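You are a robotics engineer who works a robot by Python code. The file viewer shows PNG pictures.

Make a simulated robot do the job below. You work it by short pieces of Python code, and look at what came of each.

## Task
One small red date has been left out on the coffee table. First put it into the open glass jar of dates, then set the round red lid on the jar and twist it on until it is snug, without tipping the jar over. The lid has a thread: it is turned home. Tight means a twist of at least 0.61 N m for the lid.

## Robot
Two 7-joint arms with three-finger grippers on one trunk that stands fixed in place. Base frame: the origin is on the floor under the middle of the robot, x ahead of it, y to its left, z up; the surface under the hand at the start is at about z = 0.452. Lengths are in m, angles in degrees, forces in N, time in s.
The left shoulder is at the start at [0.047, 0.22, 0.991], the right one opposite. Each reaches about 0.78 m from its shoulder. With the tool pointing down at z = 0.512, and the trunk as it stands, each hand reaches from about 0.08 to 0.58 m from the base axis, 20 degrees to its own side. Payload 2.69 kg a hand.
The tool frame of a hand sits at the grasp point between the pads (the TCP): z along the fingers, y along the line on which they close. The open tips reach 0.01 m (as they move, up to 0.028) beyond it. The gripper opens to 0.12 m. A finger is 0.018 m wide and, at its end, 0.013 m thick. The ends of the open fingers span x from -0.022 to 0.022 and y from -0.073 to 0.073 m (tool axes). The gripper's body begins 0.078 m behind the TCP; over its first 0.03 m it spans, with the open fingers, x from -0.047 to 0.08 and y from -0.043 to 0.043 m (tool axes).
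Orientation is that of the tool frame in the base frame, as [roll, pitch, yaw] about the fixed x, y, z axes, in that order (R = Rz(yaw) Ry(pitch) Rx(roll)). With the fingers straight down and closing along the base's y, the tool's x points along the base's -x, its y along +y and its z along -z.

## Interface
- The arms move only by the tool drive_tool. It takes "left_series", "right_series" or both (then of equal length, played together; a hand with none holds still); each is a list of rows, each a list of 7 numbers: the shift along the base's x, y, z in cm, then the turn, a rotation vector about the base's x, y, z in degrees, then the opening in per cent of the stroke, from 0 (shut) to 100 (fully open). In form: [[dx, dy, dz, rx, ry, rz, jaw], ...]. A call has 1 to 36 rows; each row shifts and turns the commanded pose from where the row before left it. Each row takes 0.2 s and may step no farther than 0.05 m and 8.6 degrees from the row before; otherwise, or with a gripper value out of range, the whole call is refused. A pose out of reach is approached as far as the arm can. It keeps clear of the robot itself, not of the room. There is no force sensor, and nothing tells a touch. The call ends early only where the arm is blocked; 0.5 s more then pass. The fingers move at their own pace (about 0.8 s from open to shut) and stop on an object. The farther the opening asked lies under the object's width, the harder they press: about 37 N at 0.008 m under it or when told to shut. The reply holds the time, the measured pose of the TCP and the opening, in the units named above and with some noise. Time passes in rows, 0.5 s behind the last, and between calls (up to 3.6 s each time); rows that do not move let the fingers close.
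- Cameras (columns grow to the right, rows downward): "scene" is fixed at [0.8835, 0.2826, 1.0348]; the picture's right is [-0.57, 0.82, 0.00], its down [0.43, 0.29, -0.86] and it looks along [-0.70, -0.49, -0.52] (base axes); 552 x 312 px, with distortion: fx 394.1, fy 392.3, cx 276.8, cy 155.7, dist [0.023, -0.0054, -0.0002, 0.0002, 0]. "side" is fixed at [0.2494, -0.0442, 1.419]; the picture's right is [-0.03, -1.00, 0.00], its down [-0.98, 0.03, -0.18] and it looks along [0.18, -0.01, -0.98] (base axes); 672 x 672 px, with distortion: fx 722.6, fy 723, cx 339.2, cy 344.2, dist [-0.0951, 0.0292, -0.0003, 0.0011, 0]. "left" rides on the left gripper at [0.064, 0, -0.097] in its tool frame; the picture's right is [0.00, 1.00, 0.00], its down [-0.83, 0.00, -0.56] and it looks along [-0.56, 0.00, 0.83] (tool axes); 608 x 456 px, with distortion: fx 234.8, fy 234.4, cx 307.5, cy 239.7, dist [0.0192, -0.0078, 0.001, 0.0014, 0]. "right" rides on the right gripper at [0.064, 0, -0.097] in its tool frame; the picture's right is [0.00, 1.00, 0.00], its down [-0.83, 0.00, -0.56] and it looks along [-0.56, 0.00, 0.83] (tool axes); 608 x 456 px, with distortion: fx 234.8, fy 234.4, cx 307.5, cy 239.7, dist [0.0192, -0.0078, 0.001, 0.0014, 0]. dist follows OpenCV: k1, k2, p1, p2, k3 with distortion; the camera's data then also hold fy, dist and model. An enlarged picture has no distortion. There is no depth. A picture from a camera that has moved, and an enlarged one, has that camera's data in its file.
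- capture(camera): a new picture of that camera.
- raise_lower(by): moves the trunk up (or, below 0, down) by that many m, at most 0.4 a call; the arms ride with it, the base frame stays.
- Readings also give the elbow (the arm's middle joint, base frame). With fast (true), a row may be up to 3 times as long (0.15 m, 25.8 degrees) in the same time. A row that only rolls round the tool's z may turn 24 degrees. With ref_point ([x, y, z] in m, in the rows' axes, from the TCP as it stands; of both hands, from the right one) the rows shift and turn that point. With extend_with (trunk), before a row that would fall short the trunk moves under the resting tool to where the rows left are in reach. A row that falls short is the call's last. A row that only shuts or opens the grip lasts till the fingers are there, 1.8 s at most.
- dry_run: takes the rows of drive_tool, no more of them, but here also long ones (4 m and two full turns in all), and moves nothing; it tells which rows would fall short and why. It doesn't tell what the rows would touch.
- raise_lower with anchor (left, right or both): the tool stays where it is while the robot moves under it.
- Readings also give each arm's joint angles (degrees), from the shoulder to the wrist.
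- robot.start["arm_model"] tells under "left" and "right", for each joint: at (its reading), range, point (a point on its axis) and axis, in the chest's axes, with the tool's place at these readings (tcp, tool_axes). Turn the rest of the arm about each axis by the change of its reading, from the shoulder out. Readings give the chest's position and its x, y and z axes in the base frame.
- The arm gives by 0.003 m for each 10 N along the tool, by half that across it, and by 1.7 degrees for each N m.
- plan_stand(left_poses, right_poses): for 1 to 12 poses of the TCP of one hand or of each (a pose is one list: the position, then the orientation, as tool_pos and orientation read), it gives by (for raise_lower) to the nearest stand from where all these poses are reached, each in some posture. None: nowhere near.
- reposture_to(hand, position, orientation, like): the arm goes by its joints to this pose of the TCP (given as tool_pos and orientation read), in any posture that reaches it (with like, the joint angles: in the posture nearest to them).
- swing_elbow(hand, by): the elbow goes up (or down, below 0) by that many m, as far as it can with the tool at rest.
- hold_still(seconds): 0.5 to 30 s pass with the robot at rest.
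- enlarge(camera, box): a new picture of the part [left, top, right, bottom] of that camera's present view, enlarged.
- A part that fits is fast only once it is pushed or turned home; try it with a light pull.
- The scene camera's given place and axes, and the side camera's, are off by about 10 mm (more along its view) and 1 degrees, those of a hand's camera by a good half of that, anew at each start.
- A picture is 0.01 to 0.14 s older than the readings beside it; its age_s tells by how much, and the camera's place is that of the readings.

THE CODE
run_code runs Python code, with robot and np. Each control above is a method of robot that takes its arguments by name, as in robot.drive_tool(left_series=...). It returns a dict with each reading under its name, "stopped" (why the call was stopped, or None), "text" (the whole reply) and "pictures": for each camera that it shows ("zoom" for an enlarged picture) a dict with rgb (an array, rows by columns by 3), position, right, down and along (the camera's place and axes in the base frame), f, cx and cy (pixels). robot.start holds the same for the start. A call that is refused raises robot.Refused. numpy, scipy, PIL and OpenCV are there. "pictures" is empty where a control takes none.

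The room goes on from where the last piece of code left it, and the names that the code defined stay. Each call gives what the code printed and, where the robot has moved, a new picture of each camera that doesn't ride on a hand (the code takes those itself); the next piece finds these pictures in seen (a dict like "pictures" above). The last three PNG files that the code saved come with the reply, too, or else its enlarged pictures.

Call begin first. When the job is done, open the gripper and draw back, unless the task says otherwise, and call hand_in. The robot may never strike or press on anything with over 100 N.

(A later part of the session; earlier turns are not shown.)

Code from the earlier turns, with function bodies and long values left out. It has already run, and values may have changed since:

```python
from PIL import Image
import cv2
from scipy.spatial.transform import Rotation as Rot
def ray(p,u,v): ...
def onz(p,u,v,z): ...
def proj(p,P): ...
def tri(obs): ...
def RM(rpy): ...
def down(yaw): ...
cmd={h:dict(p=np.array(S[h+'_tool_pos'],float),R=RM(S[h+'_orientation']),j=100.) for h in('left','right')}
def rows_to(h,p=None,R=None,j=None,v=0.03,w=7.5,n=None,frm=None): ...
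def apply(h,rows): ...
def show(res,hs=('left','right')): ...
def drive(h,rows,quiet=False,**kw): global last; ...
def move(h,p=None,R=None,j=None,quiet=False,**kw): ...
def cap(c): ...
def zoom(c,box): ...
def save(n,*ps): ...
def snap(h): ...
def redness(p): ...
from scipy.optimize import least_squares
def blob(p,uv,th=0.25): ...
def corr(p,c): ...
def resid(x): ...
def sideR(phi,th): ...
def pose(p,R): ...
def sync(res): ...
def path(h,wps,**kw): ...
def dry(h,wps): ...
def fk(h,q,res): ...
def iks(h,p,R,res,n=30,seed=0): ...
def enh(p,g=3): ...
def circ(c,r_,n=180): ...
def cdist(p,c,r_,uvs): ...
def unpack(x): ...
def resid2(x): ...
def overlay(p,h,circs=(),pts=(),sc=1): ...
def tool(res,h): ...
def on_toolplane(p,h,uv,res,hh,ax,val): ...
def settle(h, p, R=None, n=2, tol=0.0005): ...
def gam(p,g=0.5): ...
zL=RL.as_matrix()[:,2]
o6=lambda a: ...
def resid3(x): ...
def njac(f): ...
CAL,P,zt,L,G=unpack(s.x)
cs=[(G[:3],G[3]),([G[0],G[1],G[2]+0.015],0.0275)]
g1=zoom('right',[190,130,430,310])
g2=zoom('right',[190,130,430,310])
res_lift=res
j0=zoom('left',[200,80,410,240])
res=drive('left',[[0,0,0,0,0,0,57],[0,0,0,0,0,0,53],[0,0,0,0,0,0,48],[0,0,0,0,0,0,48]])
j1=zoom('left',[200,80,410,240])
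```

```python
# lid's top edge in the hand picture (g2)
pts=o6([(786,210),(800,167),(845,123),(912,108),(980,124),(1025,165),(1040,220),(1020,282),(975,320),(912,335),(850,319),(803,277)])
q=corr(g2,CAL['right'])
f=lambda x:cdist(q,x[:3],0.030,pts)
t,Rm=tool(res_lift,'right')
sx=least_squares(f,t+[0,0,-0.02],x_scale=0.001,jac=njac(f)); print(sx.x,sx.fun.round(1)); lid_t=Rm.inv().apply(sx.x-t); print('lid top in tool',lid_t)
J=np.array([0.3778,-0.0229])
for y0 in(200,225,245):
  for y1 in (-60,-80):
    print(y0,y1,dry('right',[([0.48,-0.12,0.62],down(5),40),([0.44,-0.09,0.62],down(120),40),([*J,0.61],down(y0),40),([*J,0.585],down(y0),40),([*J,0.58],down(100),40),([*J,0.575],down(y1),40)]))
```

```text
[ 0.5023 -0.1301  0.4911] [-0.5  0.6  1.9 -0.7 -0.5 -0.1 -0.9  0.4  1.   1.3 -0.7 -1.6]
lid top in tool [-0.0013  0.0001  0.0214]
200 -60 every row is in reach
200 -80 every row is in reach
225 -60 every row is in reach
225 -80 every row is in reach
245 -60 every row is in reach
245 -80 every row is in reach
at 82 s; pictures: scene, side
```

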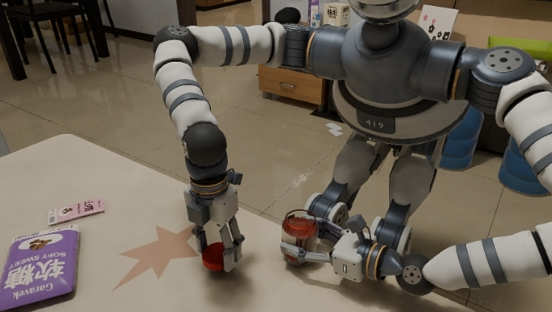

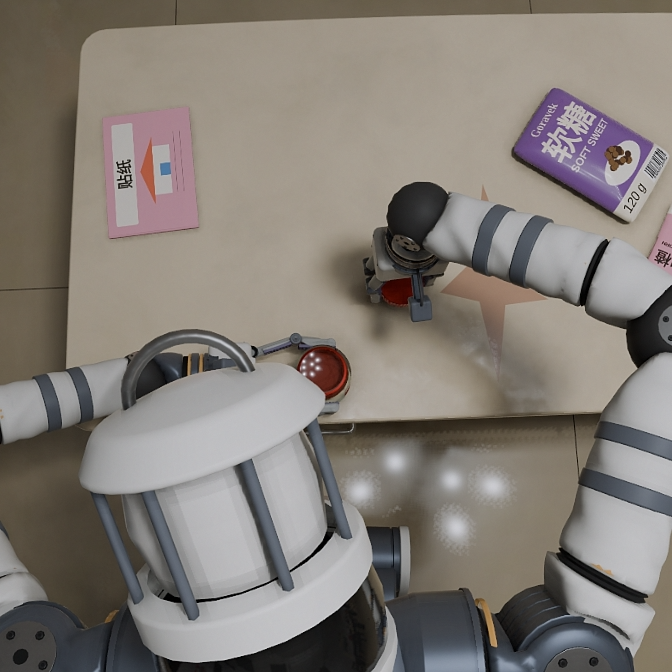

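```python
drive('right',path('right',[([0.49,-0.12,0.615],down(0),None),([*J,0.615],down(0),None),([*J,0.602],down(0),None)],v=0.02))
lidv={}
for y in(0,90,180,235):
    if y: move('right',None,down(y),quiet=True,w=8)
    res=drive('right',[[0,0,0,0,0,0,40]]*2)
    lidv[y]=(res,zoom('left',[180,20,430,210]),zoom('right',[190,130,430,310]))
show(res,('left',))
save('a',lidv[0][1],lidv[90][1]); save('b',lidv[180][1],lidv[235][1]); save('c',lidv[0][2],lidv[235][2])
```

```text
right [ 0.3772 -0.0229  0.6007] [180.0, -0.3, -179.8] w 0.0604 err mm [-0.6  0.  -1.3] deg [-0.   0.3  0.2] q [152.8, 17.1, 72.3, 113.7, -72.9, -72.2, 90.2]
right [ 0.3774 -0.023   0.6011] [180.0, -0.3, -179.8] w 0.0604 err mm [-0.4 -0.1 -0.9] deg [-0.   0.3  0.2] q [152.8, 17.2, 72.3, 113.8, -72.9, -72.1, 90.1]
right [ 0.3768 -0.0212  0.601 ] [179.7, -0.3, -90.0] w 0.0604 err mm [-1.   1.7 -1. ] deg [-0.3  0.3 -0. ] q [146.5, 18.6, 78.8, 113.8, -77.1, -78.8, 2.4]
right [ 0.377  -0.0224  0.6016] [-180.0, -0.1, 0.0] w 0.0604 err mm [-0.8  0.5 -0.4] deg [ 0.  -0.1  0. ] q [141.2, 19.5, 83.9, 114.0, -80.9, -83.7, -86.5]
right [ 0.3767 -0.0222  0.6018] [-180.0, -0.2, 55.0] w 0.0604 err mm [-1.1  0.7 -0.2] deg [ 0.16 -0.11  0.  ] q [138.6, 19.8, 86.6, 114.3, -82.6, -86.1, -141.0]
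left [ 0.3776 -0.0142  0.4997] [-177.6, -81.7, -92.6] w 0.071 err mm [-0.8  0.8 -2. ] deg [-0.11 -0.26 -0.32] q [100.1, 45.6, 73.4, 103.6, 11.2, -28.3, 39.0]
at 95 s; pictures: scene, side, a.png, b.png, c.png
```

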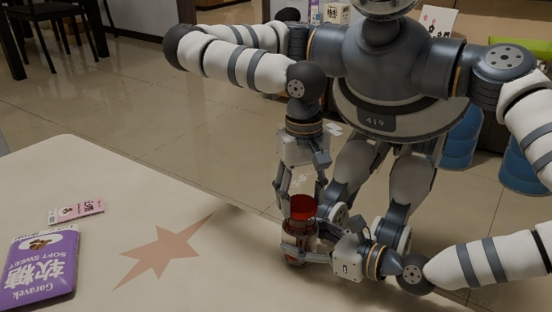

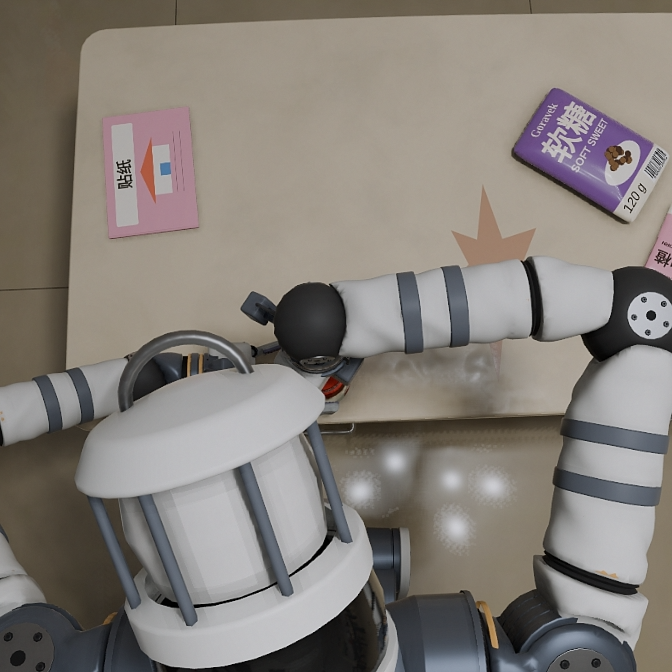

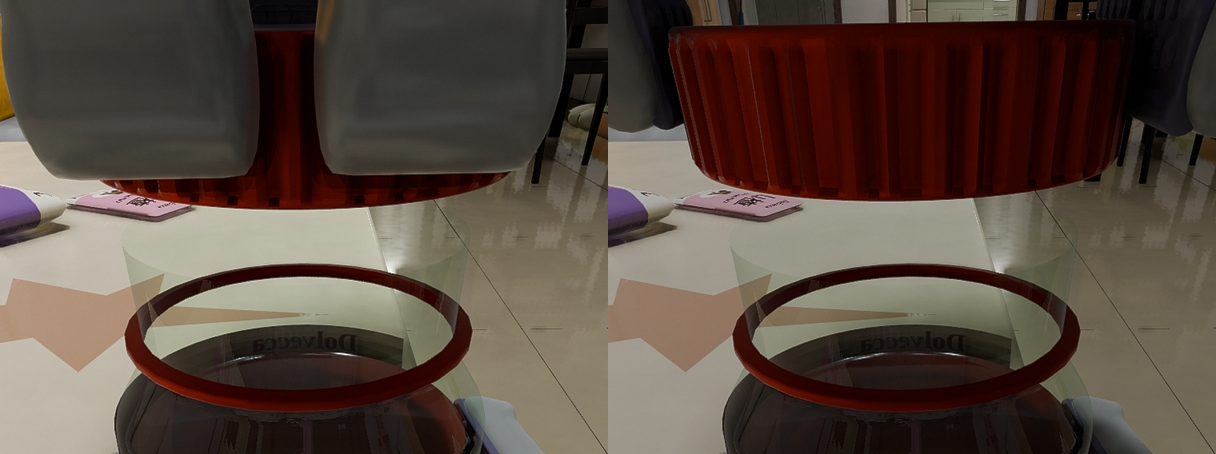

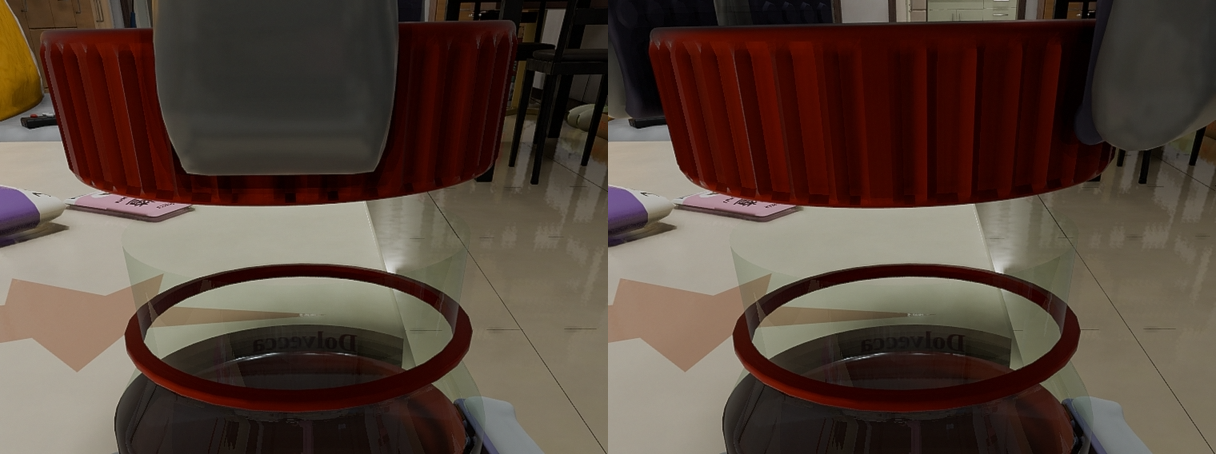

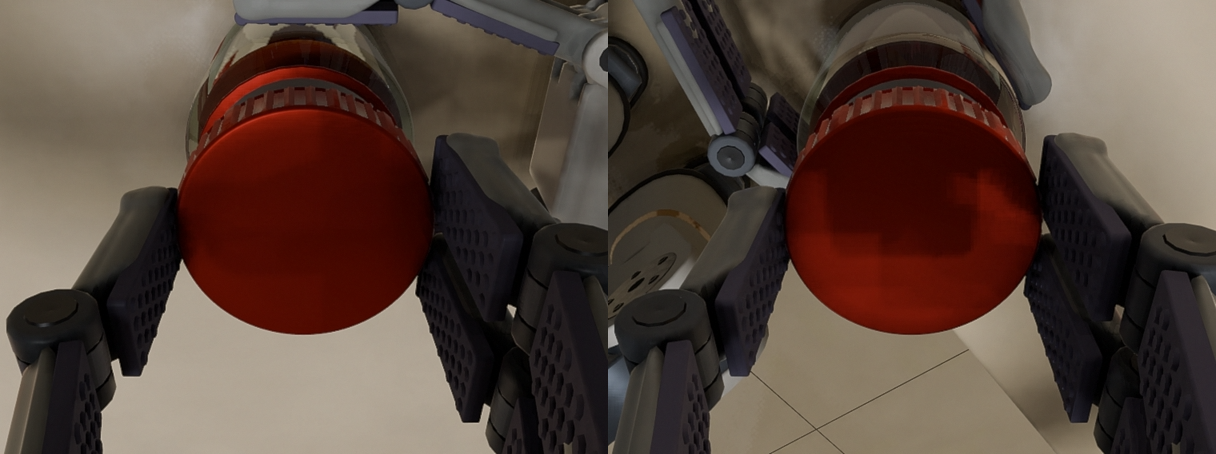

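```python
ringL=[(124,338),(150,298),(220,272),(305,263),(390,271),(450,297),(472,330),(450,375),(385,402),(295,412),(205,402),(145,375)]
def sil_dist(q,c,r_,z0,z1,uvs):
    Q=np.vstack([proj(q,circ([c[0],c[1],z0],r_,90)),proj(q,circ([c[0],c[1],z1],r_,90))]).astype(np.float32)
    H=cv2.convexHull(Q)
    return np.array([cv2.pointPolygonTest(H,(float(u),float(v)),True) for u,v in uvs])
q=corr(lidv[180][1],CAL['left'])
f=lambda x:sil_dist(q,x,0.0305,x[2]-0.001,x[2]+0.001,ringL)
sx=least_squares(f,[*J,0.5415],x_scale=0.001,jac=njac(f)); print('ring',sx.x,sx.fun.round(1)); ringfit=sx.x
data={0:[(105,186),(190,205),(300,210),(400,202),(480,186),(510,172),(285,30)],
90:o6([(669,40),(695,160),(1135,35),(1118,150),(730,186),(810,198),(900,200),(1000,195),(1080,178),(800,25),(1000,21)]),
180:[(41,42),(68,165),(518,35),(498,160),(100,190),(190,203),(280,205),(380,199),(450,184),(120,28),(440,22)],
235:o6([(649,40),(679,165),(720,190),(800,204),(900,206),(1000,200),(1070,184),(1108,165),(800,25),(1000,22)])}
for y,uv in data.items():
    q=corr(lidv[y][1],CAL['left']); t,Rm=tool(lidv[y][0],'right')
    f=lambda x:np.r_[sil_dist(q,x,0.0305,x[2],x[2]+0.0145,uv),(x[1]-t[1])/0.001]
    sx=least_squares(f,[t[0],t[1],t[2]-0.034],x_scale=0.001,jac=njac(f)); print(y,sx.x,'minus tcp',(sx.x-t)*1000,sx.fun.round(1))
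# ring as seen by the right camera
for y,uv in {0:[(200,138),(215,108),(250,76),(300,65),(345,72),(380,95)],235:o6([(835,98),(862,77),(905,66),(950,74),(985,97),(1003,120)])}.items():
    q=corr(lidv[y][2],CAL['right'])
    f=lambda x:sil_dist(q,x,0.0305,0.5405,0.5425,uv)
    sx=least_squares(f,J,x_scale=0.001,jac=njac(f)); print('ring by right',y,sx.x,sx.fun.round(1))
```

```text
ring [ 0.3784 -0.0243  0.5399] [-0.8  0.6  0.8 -0.1 -1.3  0.5  0.4 -0.9  0.1  0.5  0.2  0.3]
0 [ 0.3783 -0.0229  0.565 ] minus tcp [  0.8614   0.1482 -36.0854] [ 0.7 -1.3 -1.7  0.8  2.1 -0.7 -0.   0.1]
90 [ 0.3783 -0.0245  0.5656] minus tcp [  1.5348  -3.3371 -35.4228] [ 1.9  0.7  2.9 -2.  -1.8 -2.2 -1.  -0.8  2.9  0.3 -2.5 -3.3]
180 [ 0.3801 -0.0227  0.5655] minus tcp [  3.0813  -0.2566 -36.1156] [ 2.2 -0.8  1.2 -1.5 -2.3 -1.7 -1.  -0.2  3.7  1.6 -2.8 -0.3]
235 [ 0.3796 -0.022   0.5656] minus tcp [  2.8894   0.2147 -36.2433] [ 0.7  0.3  0.6 -2.2 -1.4 -1.4  2.5  0.6  0.1 -1.8  0.2]
ring by right 0 [ 0.3795 -0.0212] [-0.1  0.2 -1.   1.1 -0.1 -0.4]
ring by right 235 [ 0.3761 -0.023 ] [ 0.8 -0.6 -0.6  0.2  0.6 -0.2]
at 95 s; pictures: none, as the robot has not moved
```

```python
res=move('right',cmd['right']['p']+[-0.0012,-0.0005,-0.0075],v=0.003)
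res=drive('right',[[0,0,0,0,0,0,40]]*2)
a1=zoom('left',[180,40,430,230]); a2=zoom('scene',[265,190,335,245]); a3=zoom('right',[240,120,380,225])
save('a',a1,a3); save('b',cv2.resize(gam(a2,0.7),None,fx=2,fy=2,interpolation=cv2.INTER_CUBIC))
```

```text
right [ 0.3755 -0.023   0.5936] [-180.0, -0.2, 54.9] w 0.0604 err mm [-1.1  0.4 -0.9] deg [ 0.16 -0.11 -0.1 ] q [138.0, 19.8, 85.7, 114.7, -83.6, -85.3, -140.6]
right [ 0.3753 -0.0232  0.5933] [-180.0, -0.2, 54.9] w 0.0604 err mm [-1.3  0.2 -1.2] deg [ 0.16 -0.11 -0.1 ] q [138.0, 19.9, 85.7, 114.8, -83.6, -85.3, -140.6]
at 97 s; pictures: scene, side, a.png, b.png
```

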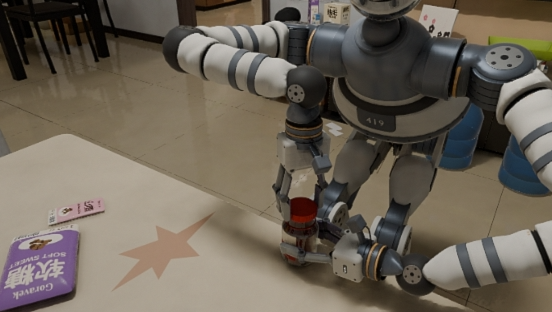

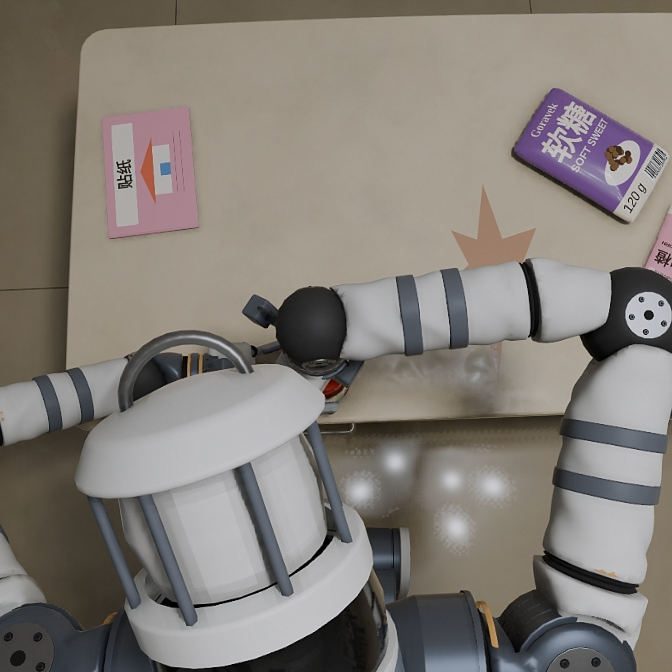

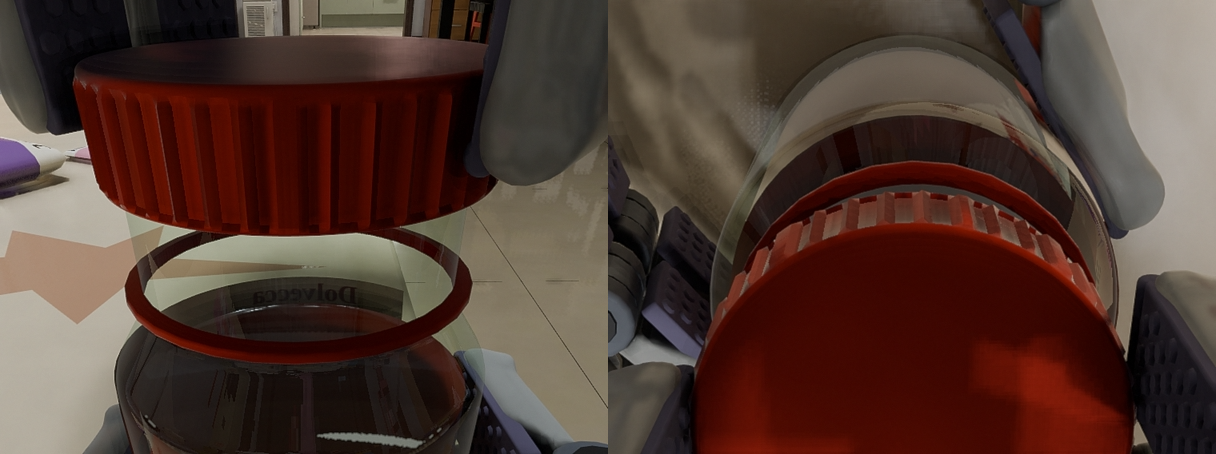

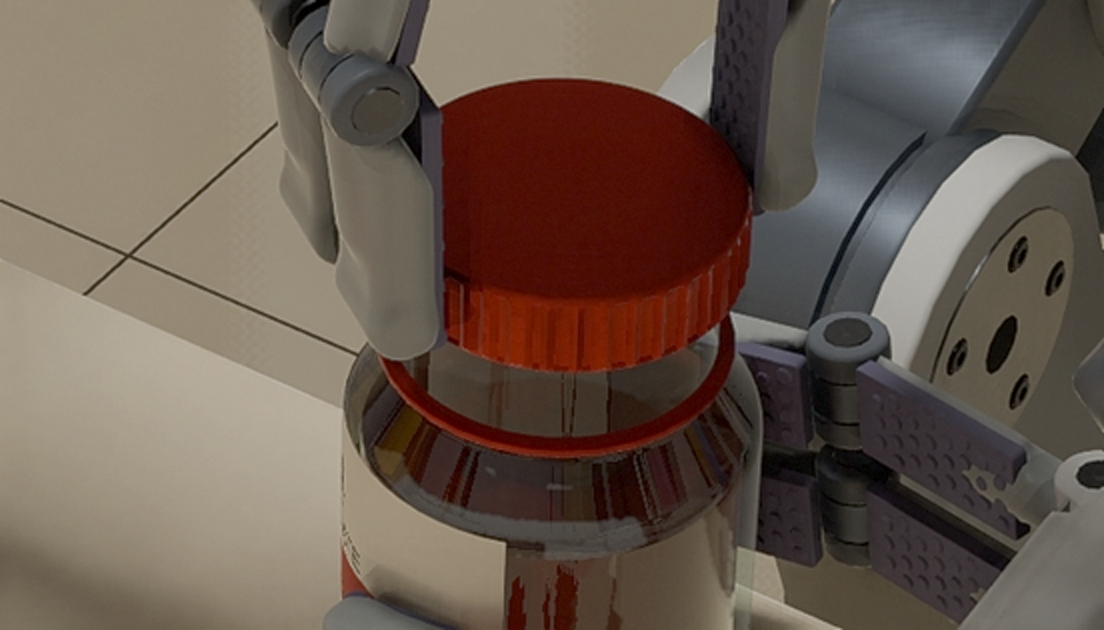

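```python
def brief(res,tag=''):
    t,Rm=tool(res,'right'); tl,Rl=tool(res,'left')
    e=(Rm*cmd['right']['R'].inv()).as_rotvec(degrees=True); el=(Rl*cmd['left']['R'].inv()).as_rotvec(degrees=True)
    print(tag,'R',t,'yaw',round((res['right_orientation'][2]-180)%360,1),'err',np.round((t-cmd['right']['p'])*1000,1),np.round(e,2),'w',res['right_width'],'j7',res['right_joint angles'][6],'| L',np.round((tl-cmd['left']['p'])*1000,1),np.round(el,2),res['left_width'])
    return (t-cmd['right']['p'])*1000,e,el
for i in range(9):
    res=drive('right',[[0,0,-0.15,0,0,0,40],[0,0,0,0,0,0,40]],quiet=True)
    e,_,_=brief(res,i)
    if e[2]>1.0: break
a1=zoom('left',[180,60,430,250]); save('a',a1)
```

```text
0 R [ 0.3764 -0.0233  0.5924] yaw 234.9 err [-0.2  0.1 -0.6] [ 0.16 -0.11 -0.1 ] w 0.0604 j7 -140.6 | L [-0.8  0.8 -2. ] [-0.41 -0.27 -0.22] 0.071
1 R [ 0.3762 -0.0239  0.5905] yaw 234.9 err [-0.4 -0.5 -1. ] [ 0.16 -0.11 -0.1 ] w 0.0604 j7 -140.6 | L [-0.8  0.8 -2. ] [-0.11 -0.28 -0.22] 0.071
2 R [ 0.3753 -0.0239  0.5889] yaw 234.9 err [-1.3 -0.5 -1.1] [ 0.16 -0.11 -0.1 ] w 0.0604 j7 -140.5 | L [-0.8  0.8 -2. ] [-0.11 -0.28 -0.22] 0.071
3 R [ 0.3765 -0.0236  0.587 ] yaw 234.9 err [-0.1 -0.2 -1.5] [ 0.16 -0.11 -0.1 ] w 0.0604 j7 -140.5 | L [-0.8  0.9 -2. ] [-0.31 -0.27 -0.32] 0.071
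4 R [ 0.3761 -0.0234  0.5855] yaw 234.9 err [-0.5  0.  -1.5] [ 0.25 -0.17 -0.1 ] w 0.0604 j7 -140.5 | L [-0.8  0.9 -2. ] [-0.21 -0.27 -0.12] 0.071
5 R [ 0.3768 -0.0232  0.5858] yaw 234.9 err [0.2 0.2 0.3] [ 0.16 -0.11 -0.1 ] w 0.0604 j7 -140.5 | L [-0.8  0.9 -1.9] [-0.31 -0.24 -0.22] 0.071
6 R [ 0.3756 -0.023   0.583 ] yaw 234.9 err [-1.   0.4 -1. ] [ 0.07 -0.42 -0.1 ] w 0.0604 j7 -140.4 | L [-1.   0.9 -1.9] [-0.3  -0.2  -0.21] 0.071
7 R [ 0.3754 -0.0228  0.5831] yaw 234.9 err [-1.2  0.6  0.6] [-0.07 -0.44 -0.1 ] w 0.0604 j7 -140.2 | L [-1.   1.  -1.9] [-0.31 -0.26 -0.22] 0.071
8 R [ 0.3755 -0.0231  0.583 ] yaw 234.9 err [-1.1  0.3  2. ] [ 0.02 -0.5  -0.1 ] w 0.0604 j7 -140.3 | L [-0.9  0.9 -2. ] [-0.11 -0.21 -0.22] 0.071
at 101 s; pictures: scene, side, a.png
```

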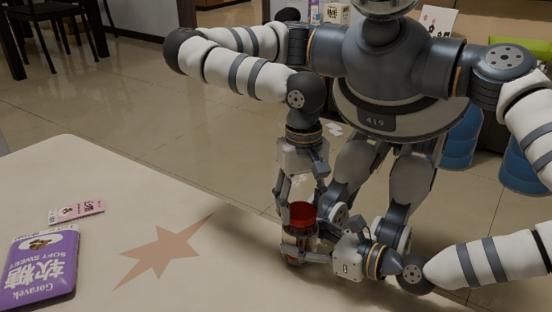

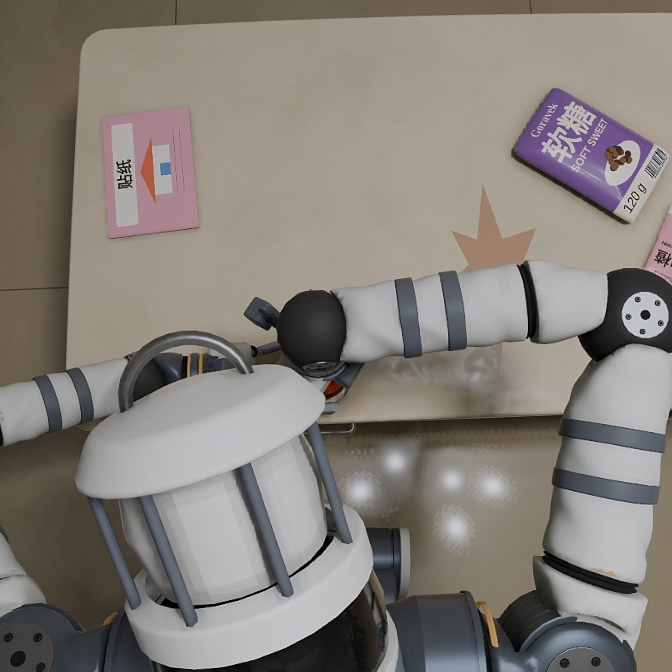

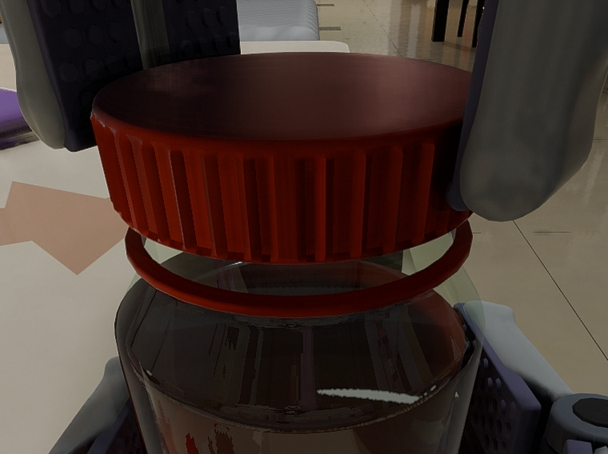

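```python
ecc=np.array([0.0011,0,0])
def twist(ang,dz=0.,step=7.5,hold=1,dxy=(0,0),j=None):
    c=cmd['right']; n=int(np.ceil(abs(ang)/step)); rows=[]
    R0=c['R']; cen=c['p']+R0.apply(ecc); pp=c['p'].copy(); j=c['j'] if j is None else j
    for i in range(1,n+1):
        Ri=Rot.from_rotvec([0,0,-ang*i/n],degrees=True)*R0
        pi=cen-Ri.apply(ecc)+np.array([dxy[0],dxy[1],dz])*i/n
        rows.append(list((pi-pp)*100)+[0,0,-ang/n,j]); pp=pi
    rows+=[[0,0,0,0,0,0,j]]*hold
    return drive('right',rows,quiet=True)
total=0; ez=2.0; shots=[]
for i in range(4):
    res=twist(30,dz=-max(0,min(0.8,2.0-ez+0.2))/1000); total+=30
    e,er,el=brief(res,total); ez=e[2]
    if er[2]>0.6: break
save('a',zoom('left',[180,60,430,250]),zoom('right',[190,130,430,310]))
```

```text
30 R [ 0.3754 -0.0221  0.5834] yaw 205.2 err [-0.8  0.9  2.6] [-0.11 -0.71  0.2 ] w 0.0604 j7 -110.2 | L [-1.  1. -2.] [-0.11 -0.22 -0.42] 0.071
60 R [ 0.3758 -0.022   0.5826] yaw 174.9 err [-0.3  0.4  1.8] [-0.36 -0.67 -0.1 ] w 0.0604 j7 -79.9 | L [-1.  1. -2.] [-0.21 -0.22 -0.22] 0.071
90 R [ 0.3767 -0.0211  0.5831] yaw 145.3 err [0.4 0.8 2.7] [-0.37 -0.35  0.3 ] w 0.0604 j7 -50.8 | L [-1.  1. -2.] [-0.11 -0.31 -0.32] 0.071
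120 R [ 0.3767 -0.021   0.5819] yaw 115.2 err [-0.1  0.5  1.5] [-0.31 -0.04  0.2 ] w 0.0604 j7 -21.0 | L [-0.6  1.2 -2. ] [-0.11 -0.34  0.28] 0.071
at 106 s; pictures: scene, side, a.png
```

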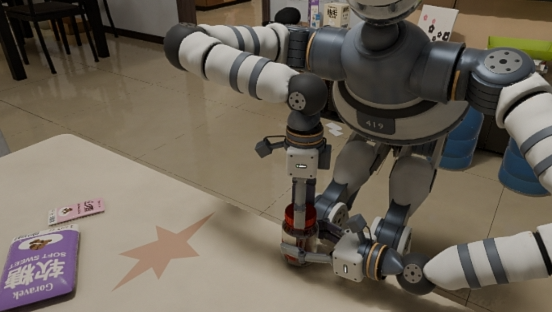

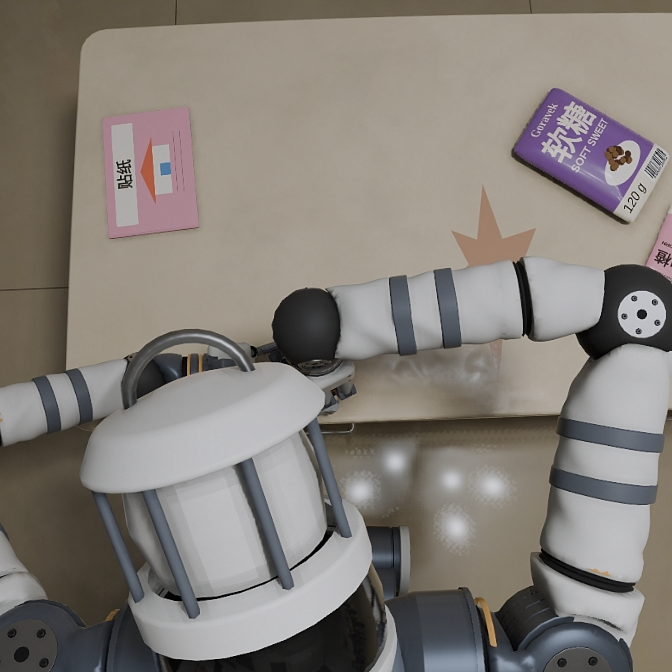

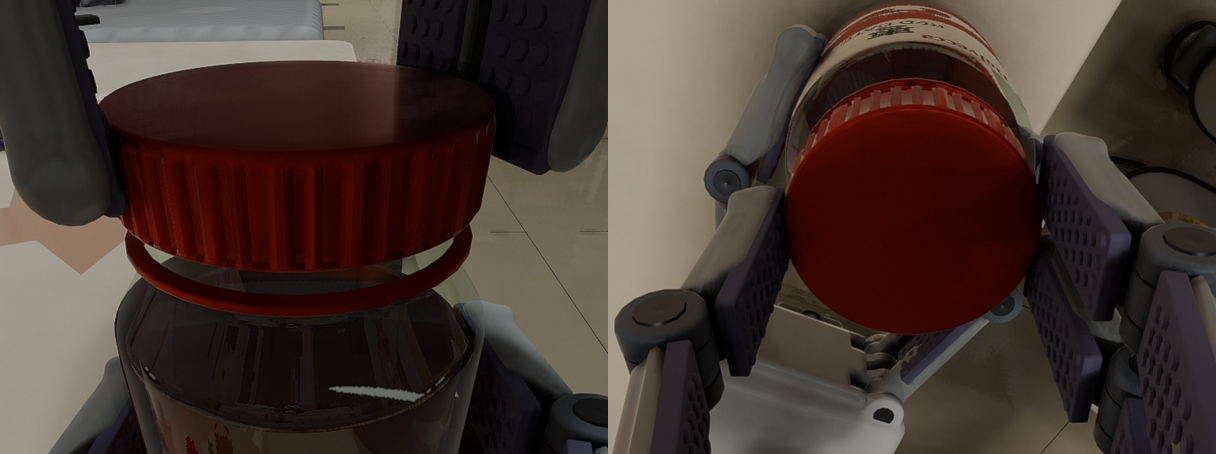

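```python
for i in range(9):
    res=twist(20,dz=-0.00016); total+=20
    e,er,el=brief(res,total); ez=e[2]
    if er[2]>0.7 or res['right_joint angles'][6]>150: break
save('a',zoom('left',[180,60,430,250]),zoom('right',[190,130,430,310]))
```

```text
140 R [ 0.377  -0.0209  0.5817] yaw 95.1 err [-0.1  0.5  1.5] [-0.32  0.17  0.1 ] w 0.0604 j7 -1.5 | L [-0.7  1.1 -1.9] [-0.21 -0.36 -0.03] 0.071
160 R [ 0.378  -0.0203  0.5802] yaw 75.2 err [0.5 1.1 0.1] [-0.19  0.05  0.2 ] w 0.0604 j7 18.4 | L [-0.8  1.1 -2. ] [-0.11 -0.34 -0.02] 0.071
180 R [ 0.3783 -0.0207  0.5799] yaw 55.4 err [ 0.4  0.9 -0. ] [-0.08  0.06  0.4 ] w 0.0604 j7 37.9 | L [-1.  1. -2.] [-0.11 -0.22 -0.02] 0.071
200 R [ 0.3785 -0.0214  0.5814] yaw 35.0 err [0.4 0.5 1.6] [-0.06  0.08  0.  ] w 0.0604 j7 58.0 | L [-2.6  1.6 -2.3] [-0.11 -0.31  0.08] 0.071
220 R [ 0.3785 -0.0217  0.5812] yaw 15.3 err [0.2 0.5 1.6] [-0.  -0.   0.3] w 0.0604 j7 77.5 | L [-2.6  1.7 -2.3] [-0.21 -0.33  0.08] 0.071
240 R [ 0.3792 -0.0232  0.5798] yaw 355.2 err [ 0.9 -0.6  0.4] [-0.09  0.11  0.2 ] w 0.0604 j7 97.4 | L [-2.8  1.7 -2.3] [-0.11 -0.24 -0.22] 0.071
260 R [ 0.3782 -0.0228  0.5798] yaw 336.0 err [-0.   0.2  0.5] [0.03 0.31 1.  ] w 0.06 j7 115.8 | L [-2.9  1.9 -2.3] [-0.01 -0.2  -1.01] 0.071
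at 114 s; pictures: scene, side, a.png
```

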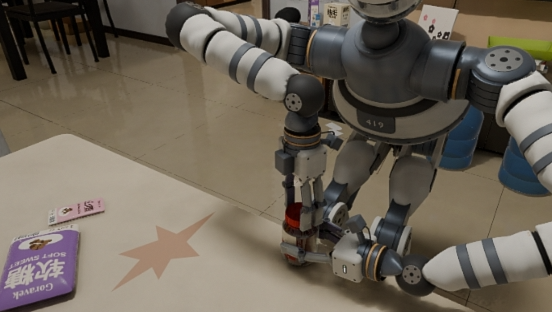

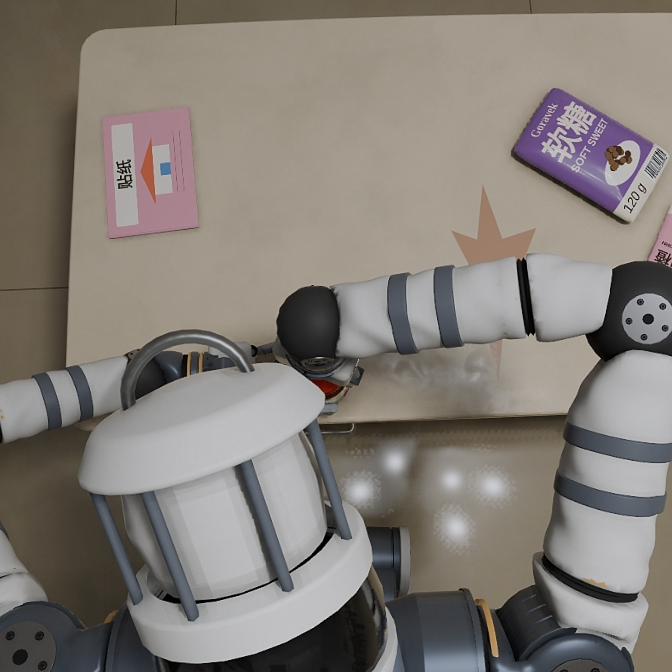

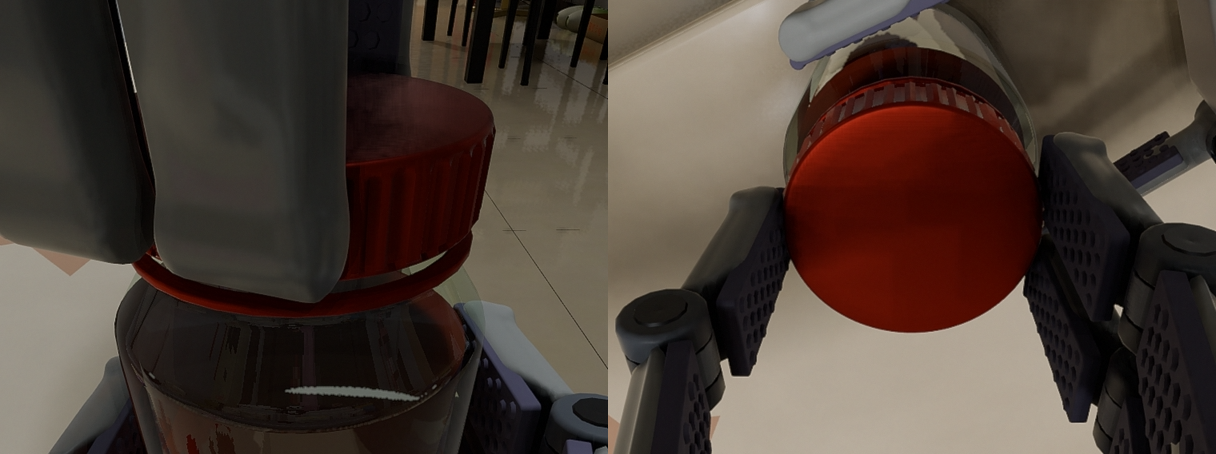

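```python
ra=zoom('right',[255,140,365,200]); sa=zoom('scene',[270,215,330,275])
for i in range(5):
    res=twist(2,dz=-0.00005,hold=2); total+=2
    e,er,el=brief(res,total)
    if er[2]>1.55: break
rb=zoom('right',[255,140,365,200]); sb=zoom('scene',[270,215,330,275])
Image.fromarray(np.vstack([gam(ra,0.6)[40:300],gam(rb,0.6)[40:300]])).save('a.png'); save('b',gam(sa,.6),gam(sb,.6))
```

```text
262 R [ 0.3779 -0.0226  0.5798] yaw 334.4 err [-0.3  0.4  0.6] [-0.05  0.13  1.4 ] w 0.06 j7 117.6 | L [-3.1  2.  -2.3] [-0.01 -0.24 -1.22] 0.071
264 R [ 0.378  -0.0229  0.5804] yaw 332.3 err [-0.2  0.1  1.2] [-0.18  0.09  1.3 ] w 0.06 j7 119.7 | L [-2.9  0.9 -1.1] [-0.21 -0.24 -1.42] 0.071
266 R [ 0.3778 -0.023   0.5804] yaw 330.6 err [-0.4  0.1  1.3] [0.05 0.09 1.6 ] w 0.06 j7 121.5 | L [-2.9  0.9 -1. ] [-0.11 -0.23 -1.42] 0.071
at 116 s; pictures: scene, side, a.png, b.png
```

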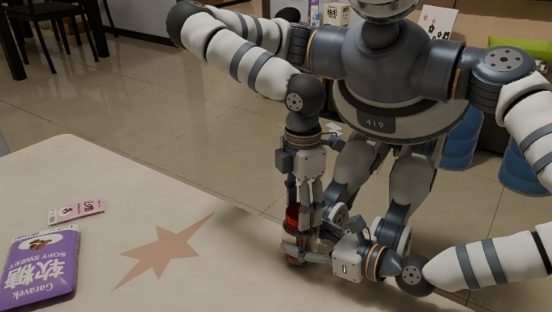

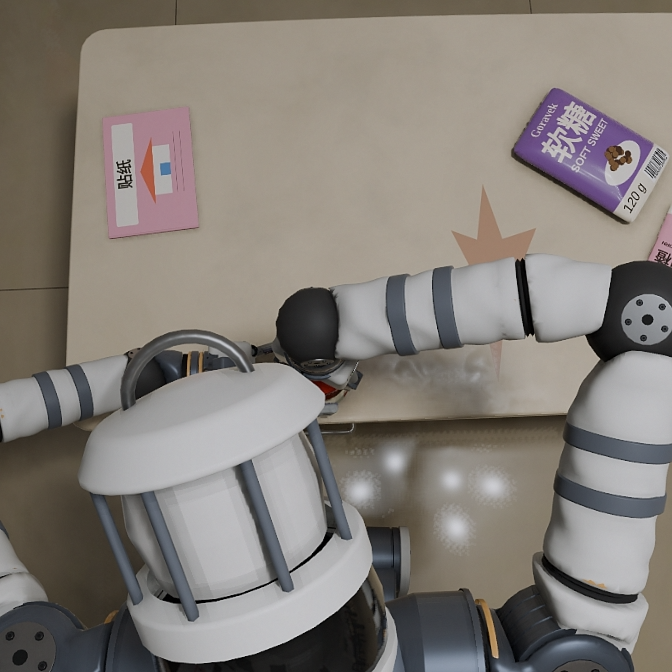

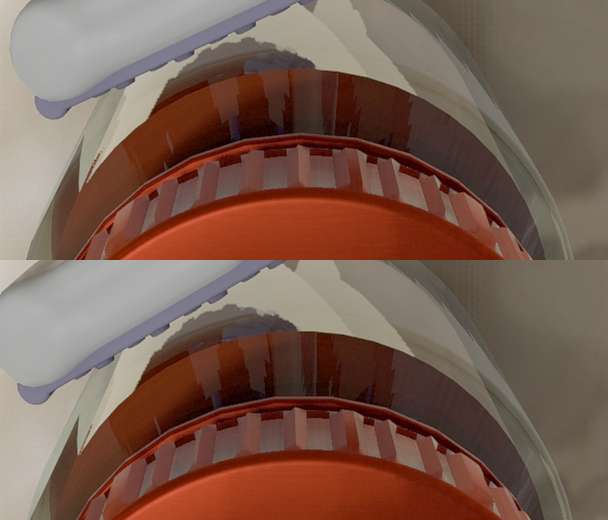

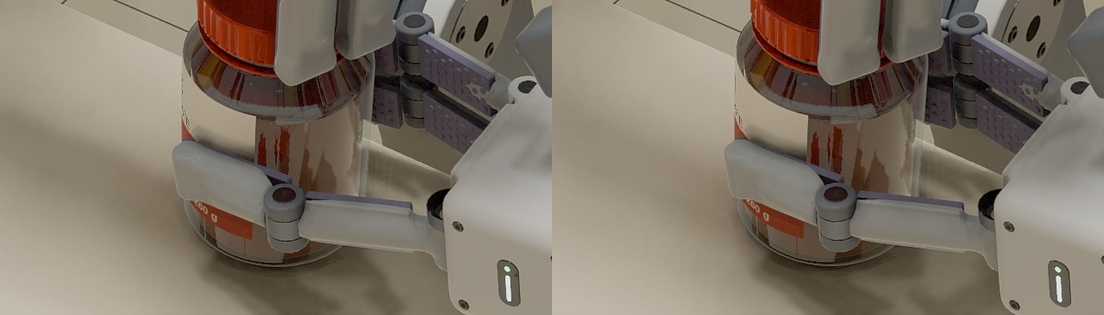

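```python
for i in range(2):
    res=twist(1.5,hold=2); total+=1.5
    brief(res,total)
for i in range(2):
    res=robot.hold_still(seconds=0.5); brief(res,'hold')
rc=zoom('right',[255,140,365,200])
Image.fromarray(np.vstack([gam(rb,0.6)[40:300],gam(rc,0.6)[40:300]])).save('a.png')
```

```text
267.5 R [ 0.3778 -0.0232  0.5803] yaw 329.3 err [-0.4 -0.1  1.2] [ 0.09 -0.05  1.8 ] w 0.06 j7 122.8 | L [-2.9  0.8 -1.1] [-0.01 -0.18 -1.51] 0.071
269.0 R [ 0.3775 -0.0229  0.5804] yaw 327.9 err [-0.6  0.2  1.3] [ 0.03 -0.14  1.9 ] w 0.06 j7 124.2 | L [-3.1  0.9 -1. ] [ 0.09 -0.26 -1.62] 0.071
hold R [ 0.3775 -0.0229  0.5804] yaw 327.9 err [-0.6  0.2  1.3] [ 0.03 -0.14  1.9 ] w 0.06 j7 124.3 | L [-3.1  0.9 -1. ] [ 0.09 -0.24 -1.62] 0.071
hold R [ 0.3775 -0.0229  0.5804] yaw 327.9 err [-0.6  0.2  1.3] [ 0.03 -0.14  1.9 ] w 0.06 j7 124.3 | L [-3.1  0.9 -1. ] [-0.01 -0.21 -1.82] 0.071
at 118 s; pictures: scene, side, a.png
```

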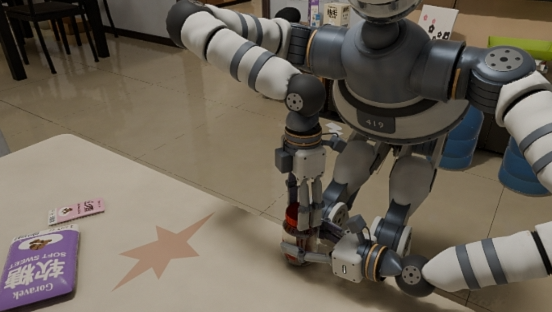

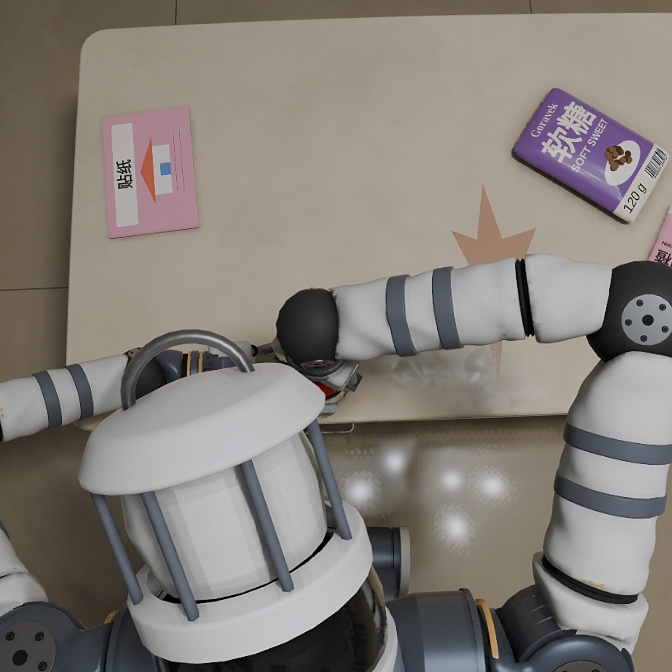

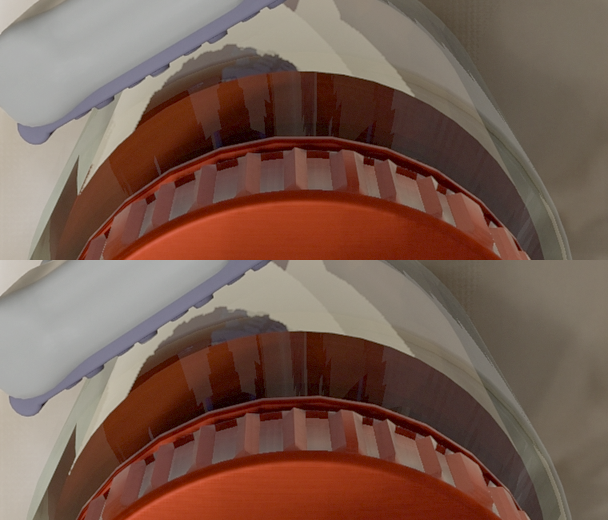

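```python
res=drive('right',[[0,0,0.05,0,0,0,47],[0,0,0,0,0,0,52],[0,0,0,0,0,0,58],[0,0,0,0,0,0,66],[0,0,0,0,0,0,66],[0,0,0,0,0,0,66]],quiet=True); brief(res)
move('right',cmd['right']['p']+[0,0,0.05],v=0.012)
res=move('right',[0.45,-0.14,0.66],down(0),v=0.02); brief(res)
f1=zoom('left',[180,60,430,250]); save('a',f1,zoom('scene',[265,195,335,275]))
```

```text
R [ 0.378  -0.0214  0.5782] yaw 325.8 err [-0.1  1.7 -1.4] [ 0.06  0.44 -0.2 ] w 0.0792 j7 126.0 | L [-1.4  1.1 -2.3] [ 0.1  -0.05  0.1 ] 0.071
right [ 0.3761 -0.0218  0.6291] [-179.8, -0.4, 145.8] w 0.0792 err mm [-2.   1.3 -0.5] deg [ 0.06  0.44 -0.2 ] q [154.3, 18.5, 76.5, 113.0, -69.8, -76.6, 123.5]
right [ 0.4501 -0.1399  0.6592] [179.8, -0.4, 179.8] w 0.0792 err mm [ 0.1  0.1 -0.8] deg [ 0.2  0.4 -0.2] q [153.9, 37.6, 78.0, 106.1, -70.8, -87.7, 66.3]
 R [ 0.4501 -0.1399  0.6592] yaw 359.8 err [ 0.1  0.1 -0.8] [ 0.2  0.4 -0.2] w 0.0792 j7 66.3 | L [-1.5  1.3 -2.3] [ 0.1  -0.04  0.1 ] 0.071
at 124 s; pictures: scene, side, a.png
```

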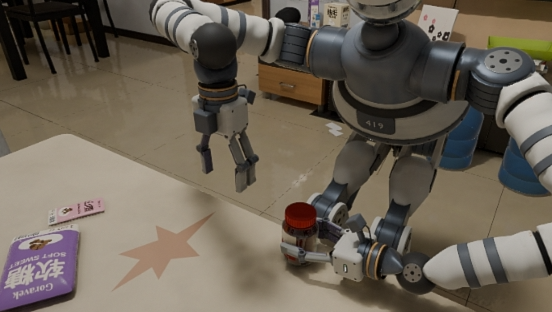

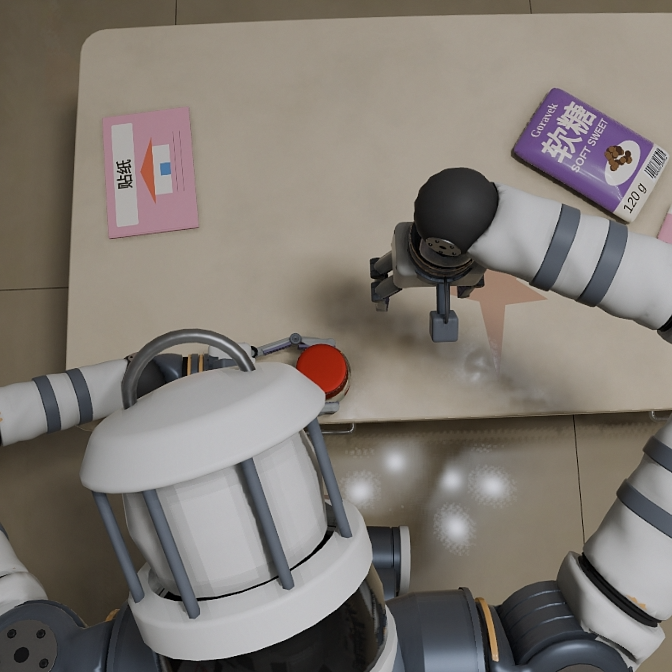

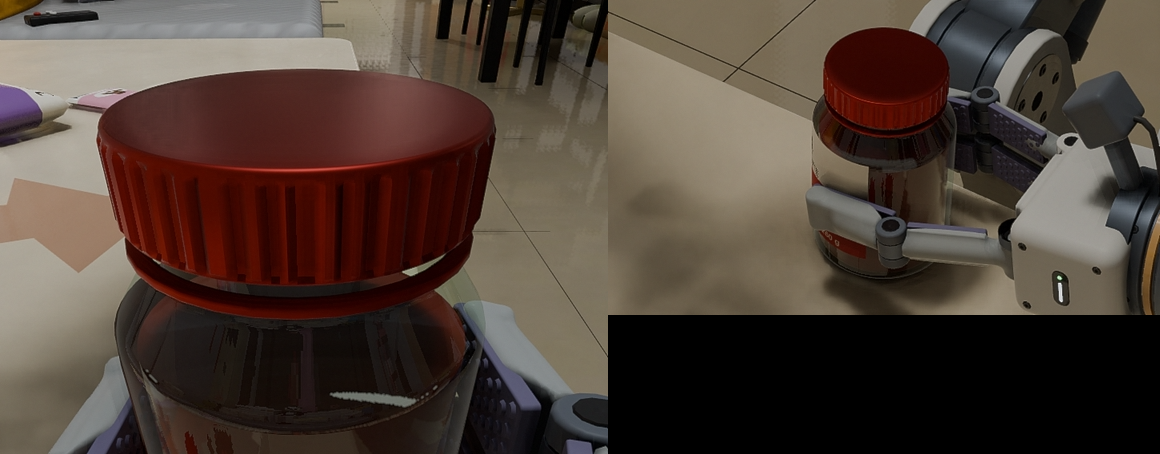

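```python
drive('left',[[0,0,0,0,0,0,56],[0,0,0,0,0,0,61],[0,0,0,0,0,0,70],[0,0,0,0,0,0,85],[0,0,0,0,0,0,100],[0,0,0,0,0,0,100],[0,0,0,0,0,0,100]])
move('left',cmd['left']['p']-0.10*zL,v=0.015)
move('left',[0.385,0.14,0.58],v=0.02)
res=move('right',[0.46,-0.18,0.68],j=100,v=0.02)
res=robot.hold_still(seconds=2)
save('a',overlay(zoom('left',[240,110,400,270]),'left',cs[:1]),zoom('scene',[250,190,350,280])); save('b',cap('left'),cap('right'))
```

```text
left [ 0.3768 -0.0138  0.4995] [-179.0, -81.9, -90.8] w 0.1201 err mm [-1.6  1.2 -2.2] deg [-0.3  -0.06  0.1 ] q [100.9, 46.4, 73.7, 105.5, 11.4, -27.0, 39.4]
left [0.3769 0.0853 0.515 ] [-178.9, -81.9, -90.8] w 0.1201 err mm [-1.5  1.3 -0.7] deg [-0.3  -0.07  0.19] q [107.7, 61.0, 67.3, 105.7, 7.4, -41.7, 42.8]
left [0.3832 0.141  0.5783] [-179.0, -81.7, -90.7] w 0.1201 err mm [-1.8  1.  -1.7] deg [-0.1  -0.06  0.2 ] q [120.9, 72.6, 64.1, 109.7, 1.1, -49.8, 55.6]
right [ 0.4588 -0.1789  0.6794] [179.9, -0.2, -179.8] w 0.1199 err mm [-1.2  1.1 -0.6] deg [0.1 0.2 0.2] q [155.0, 42.9, 79.0, 103.9, -70.6, -91.8, 59.4]
at 132 s; pictures: scene, side, a.png, b.png
```

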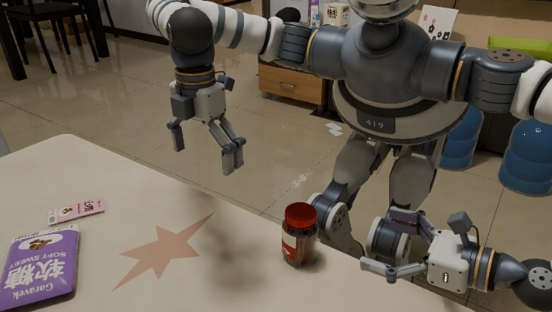

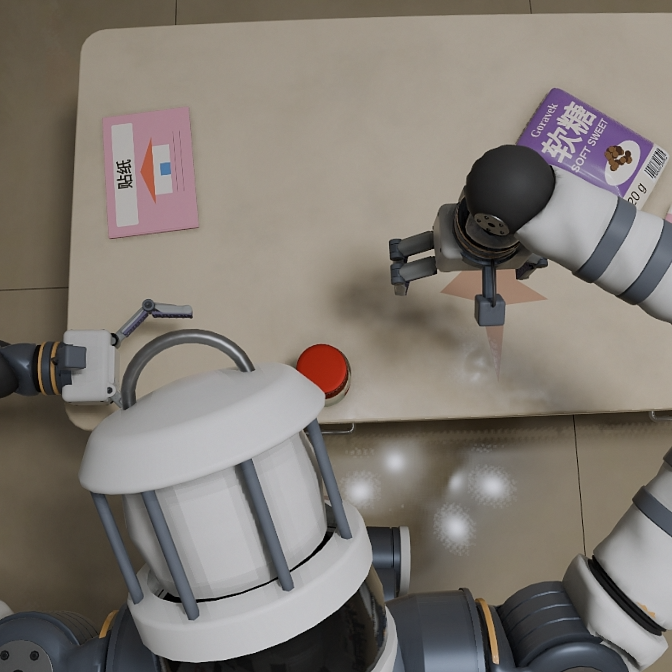

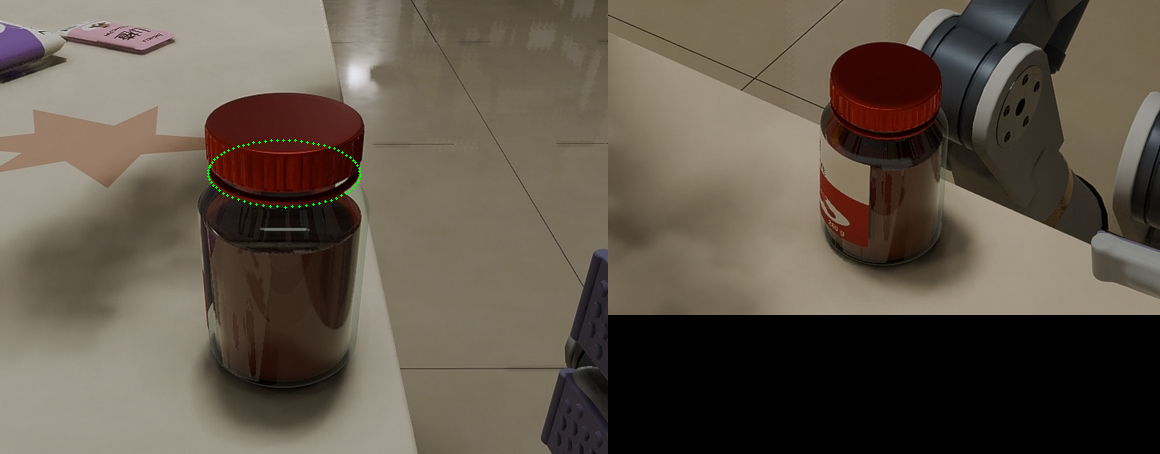

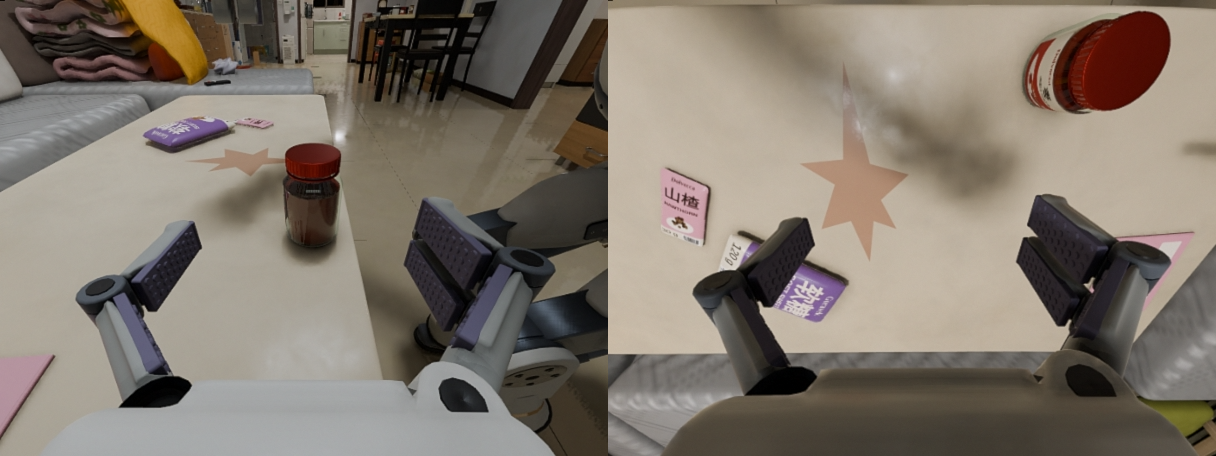

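Request:
hand_in()

```text
Handed in.
```

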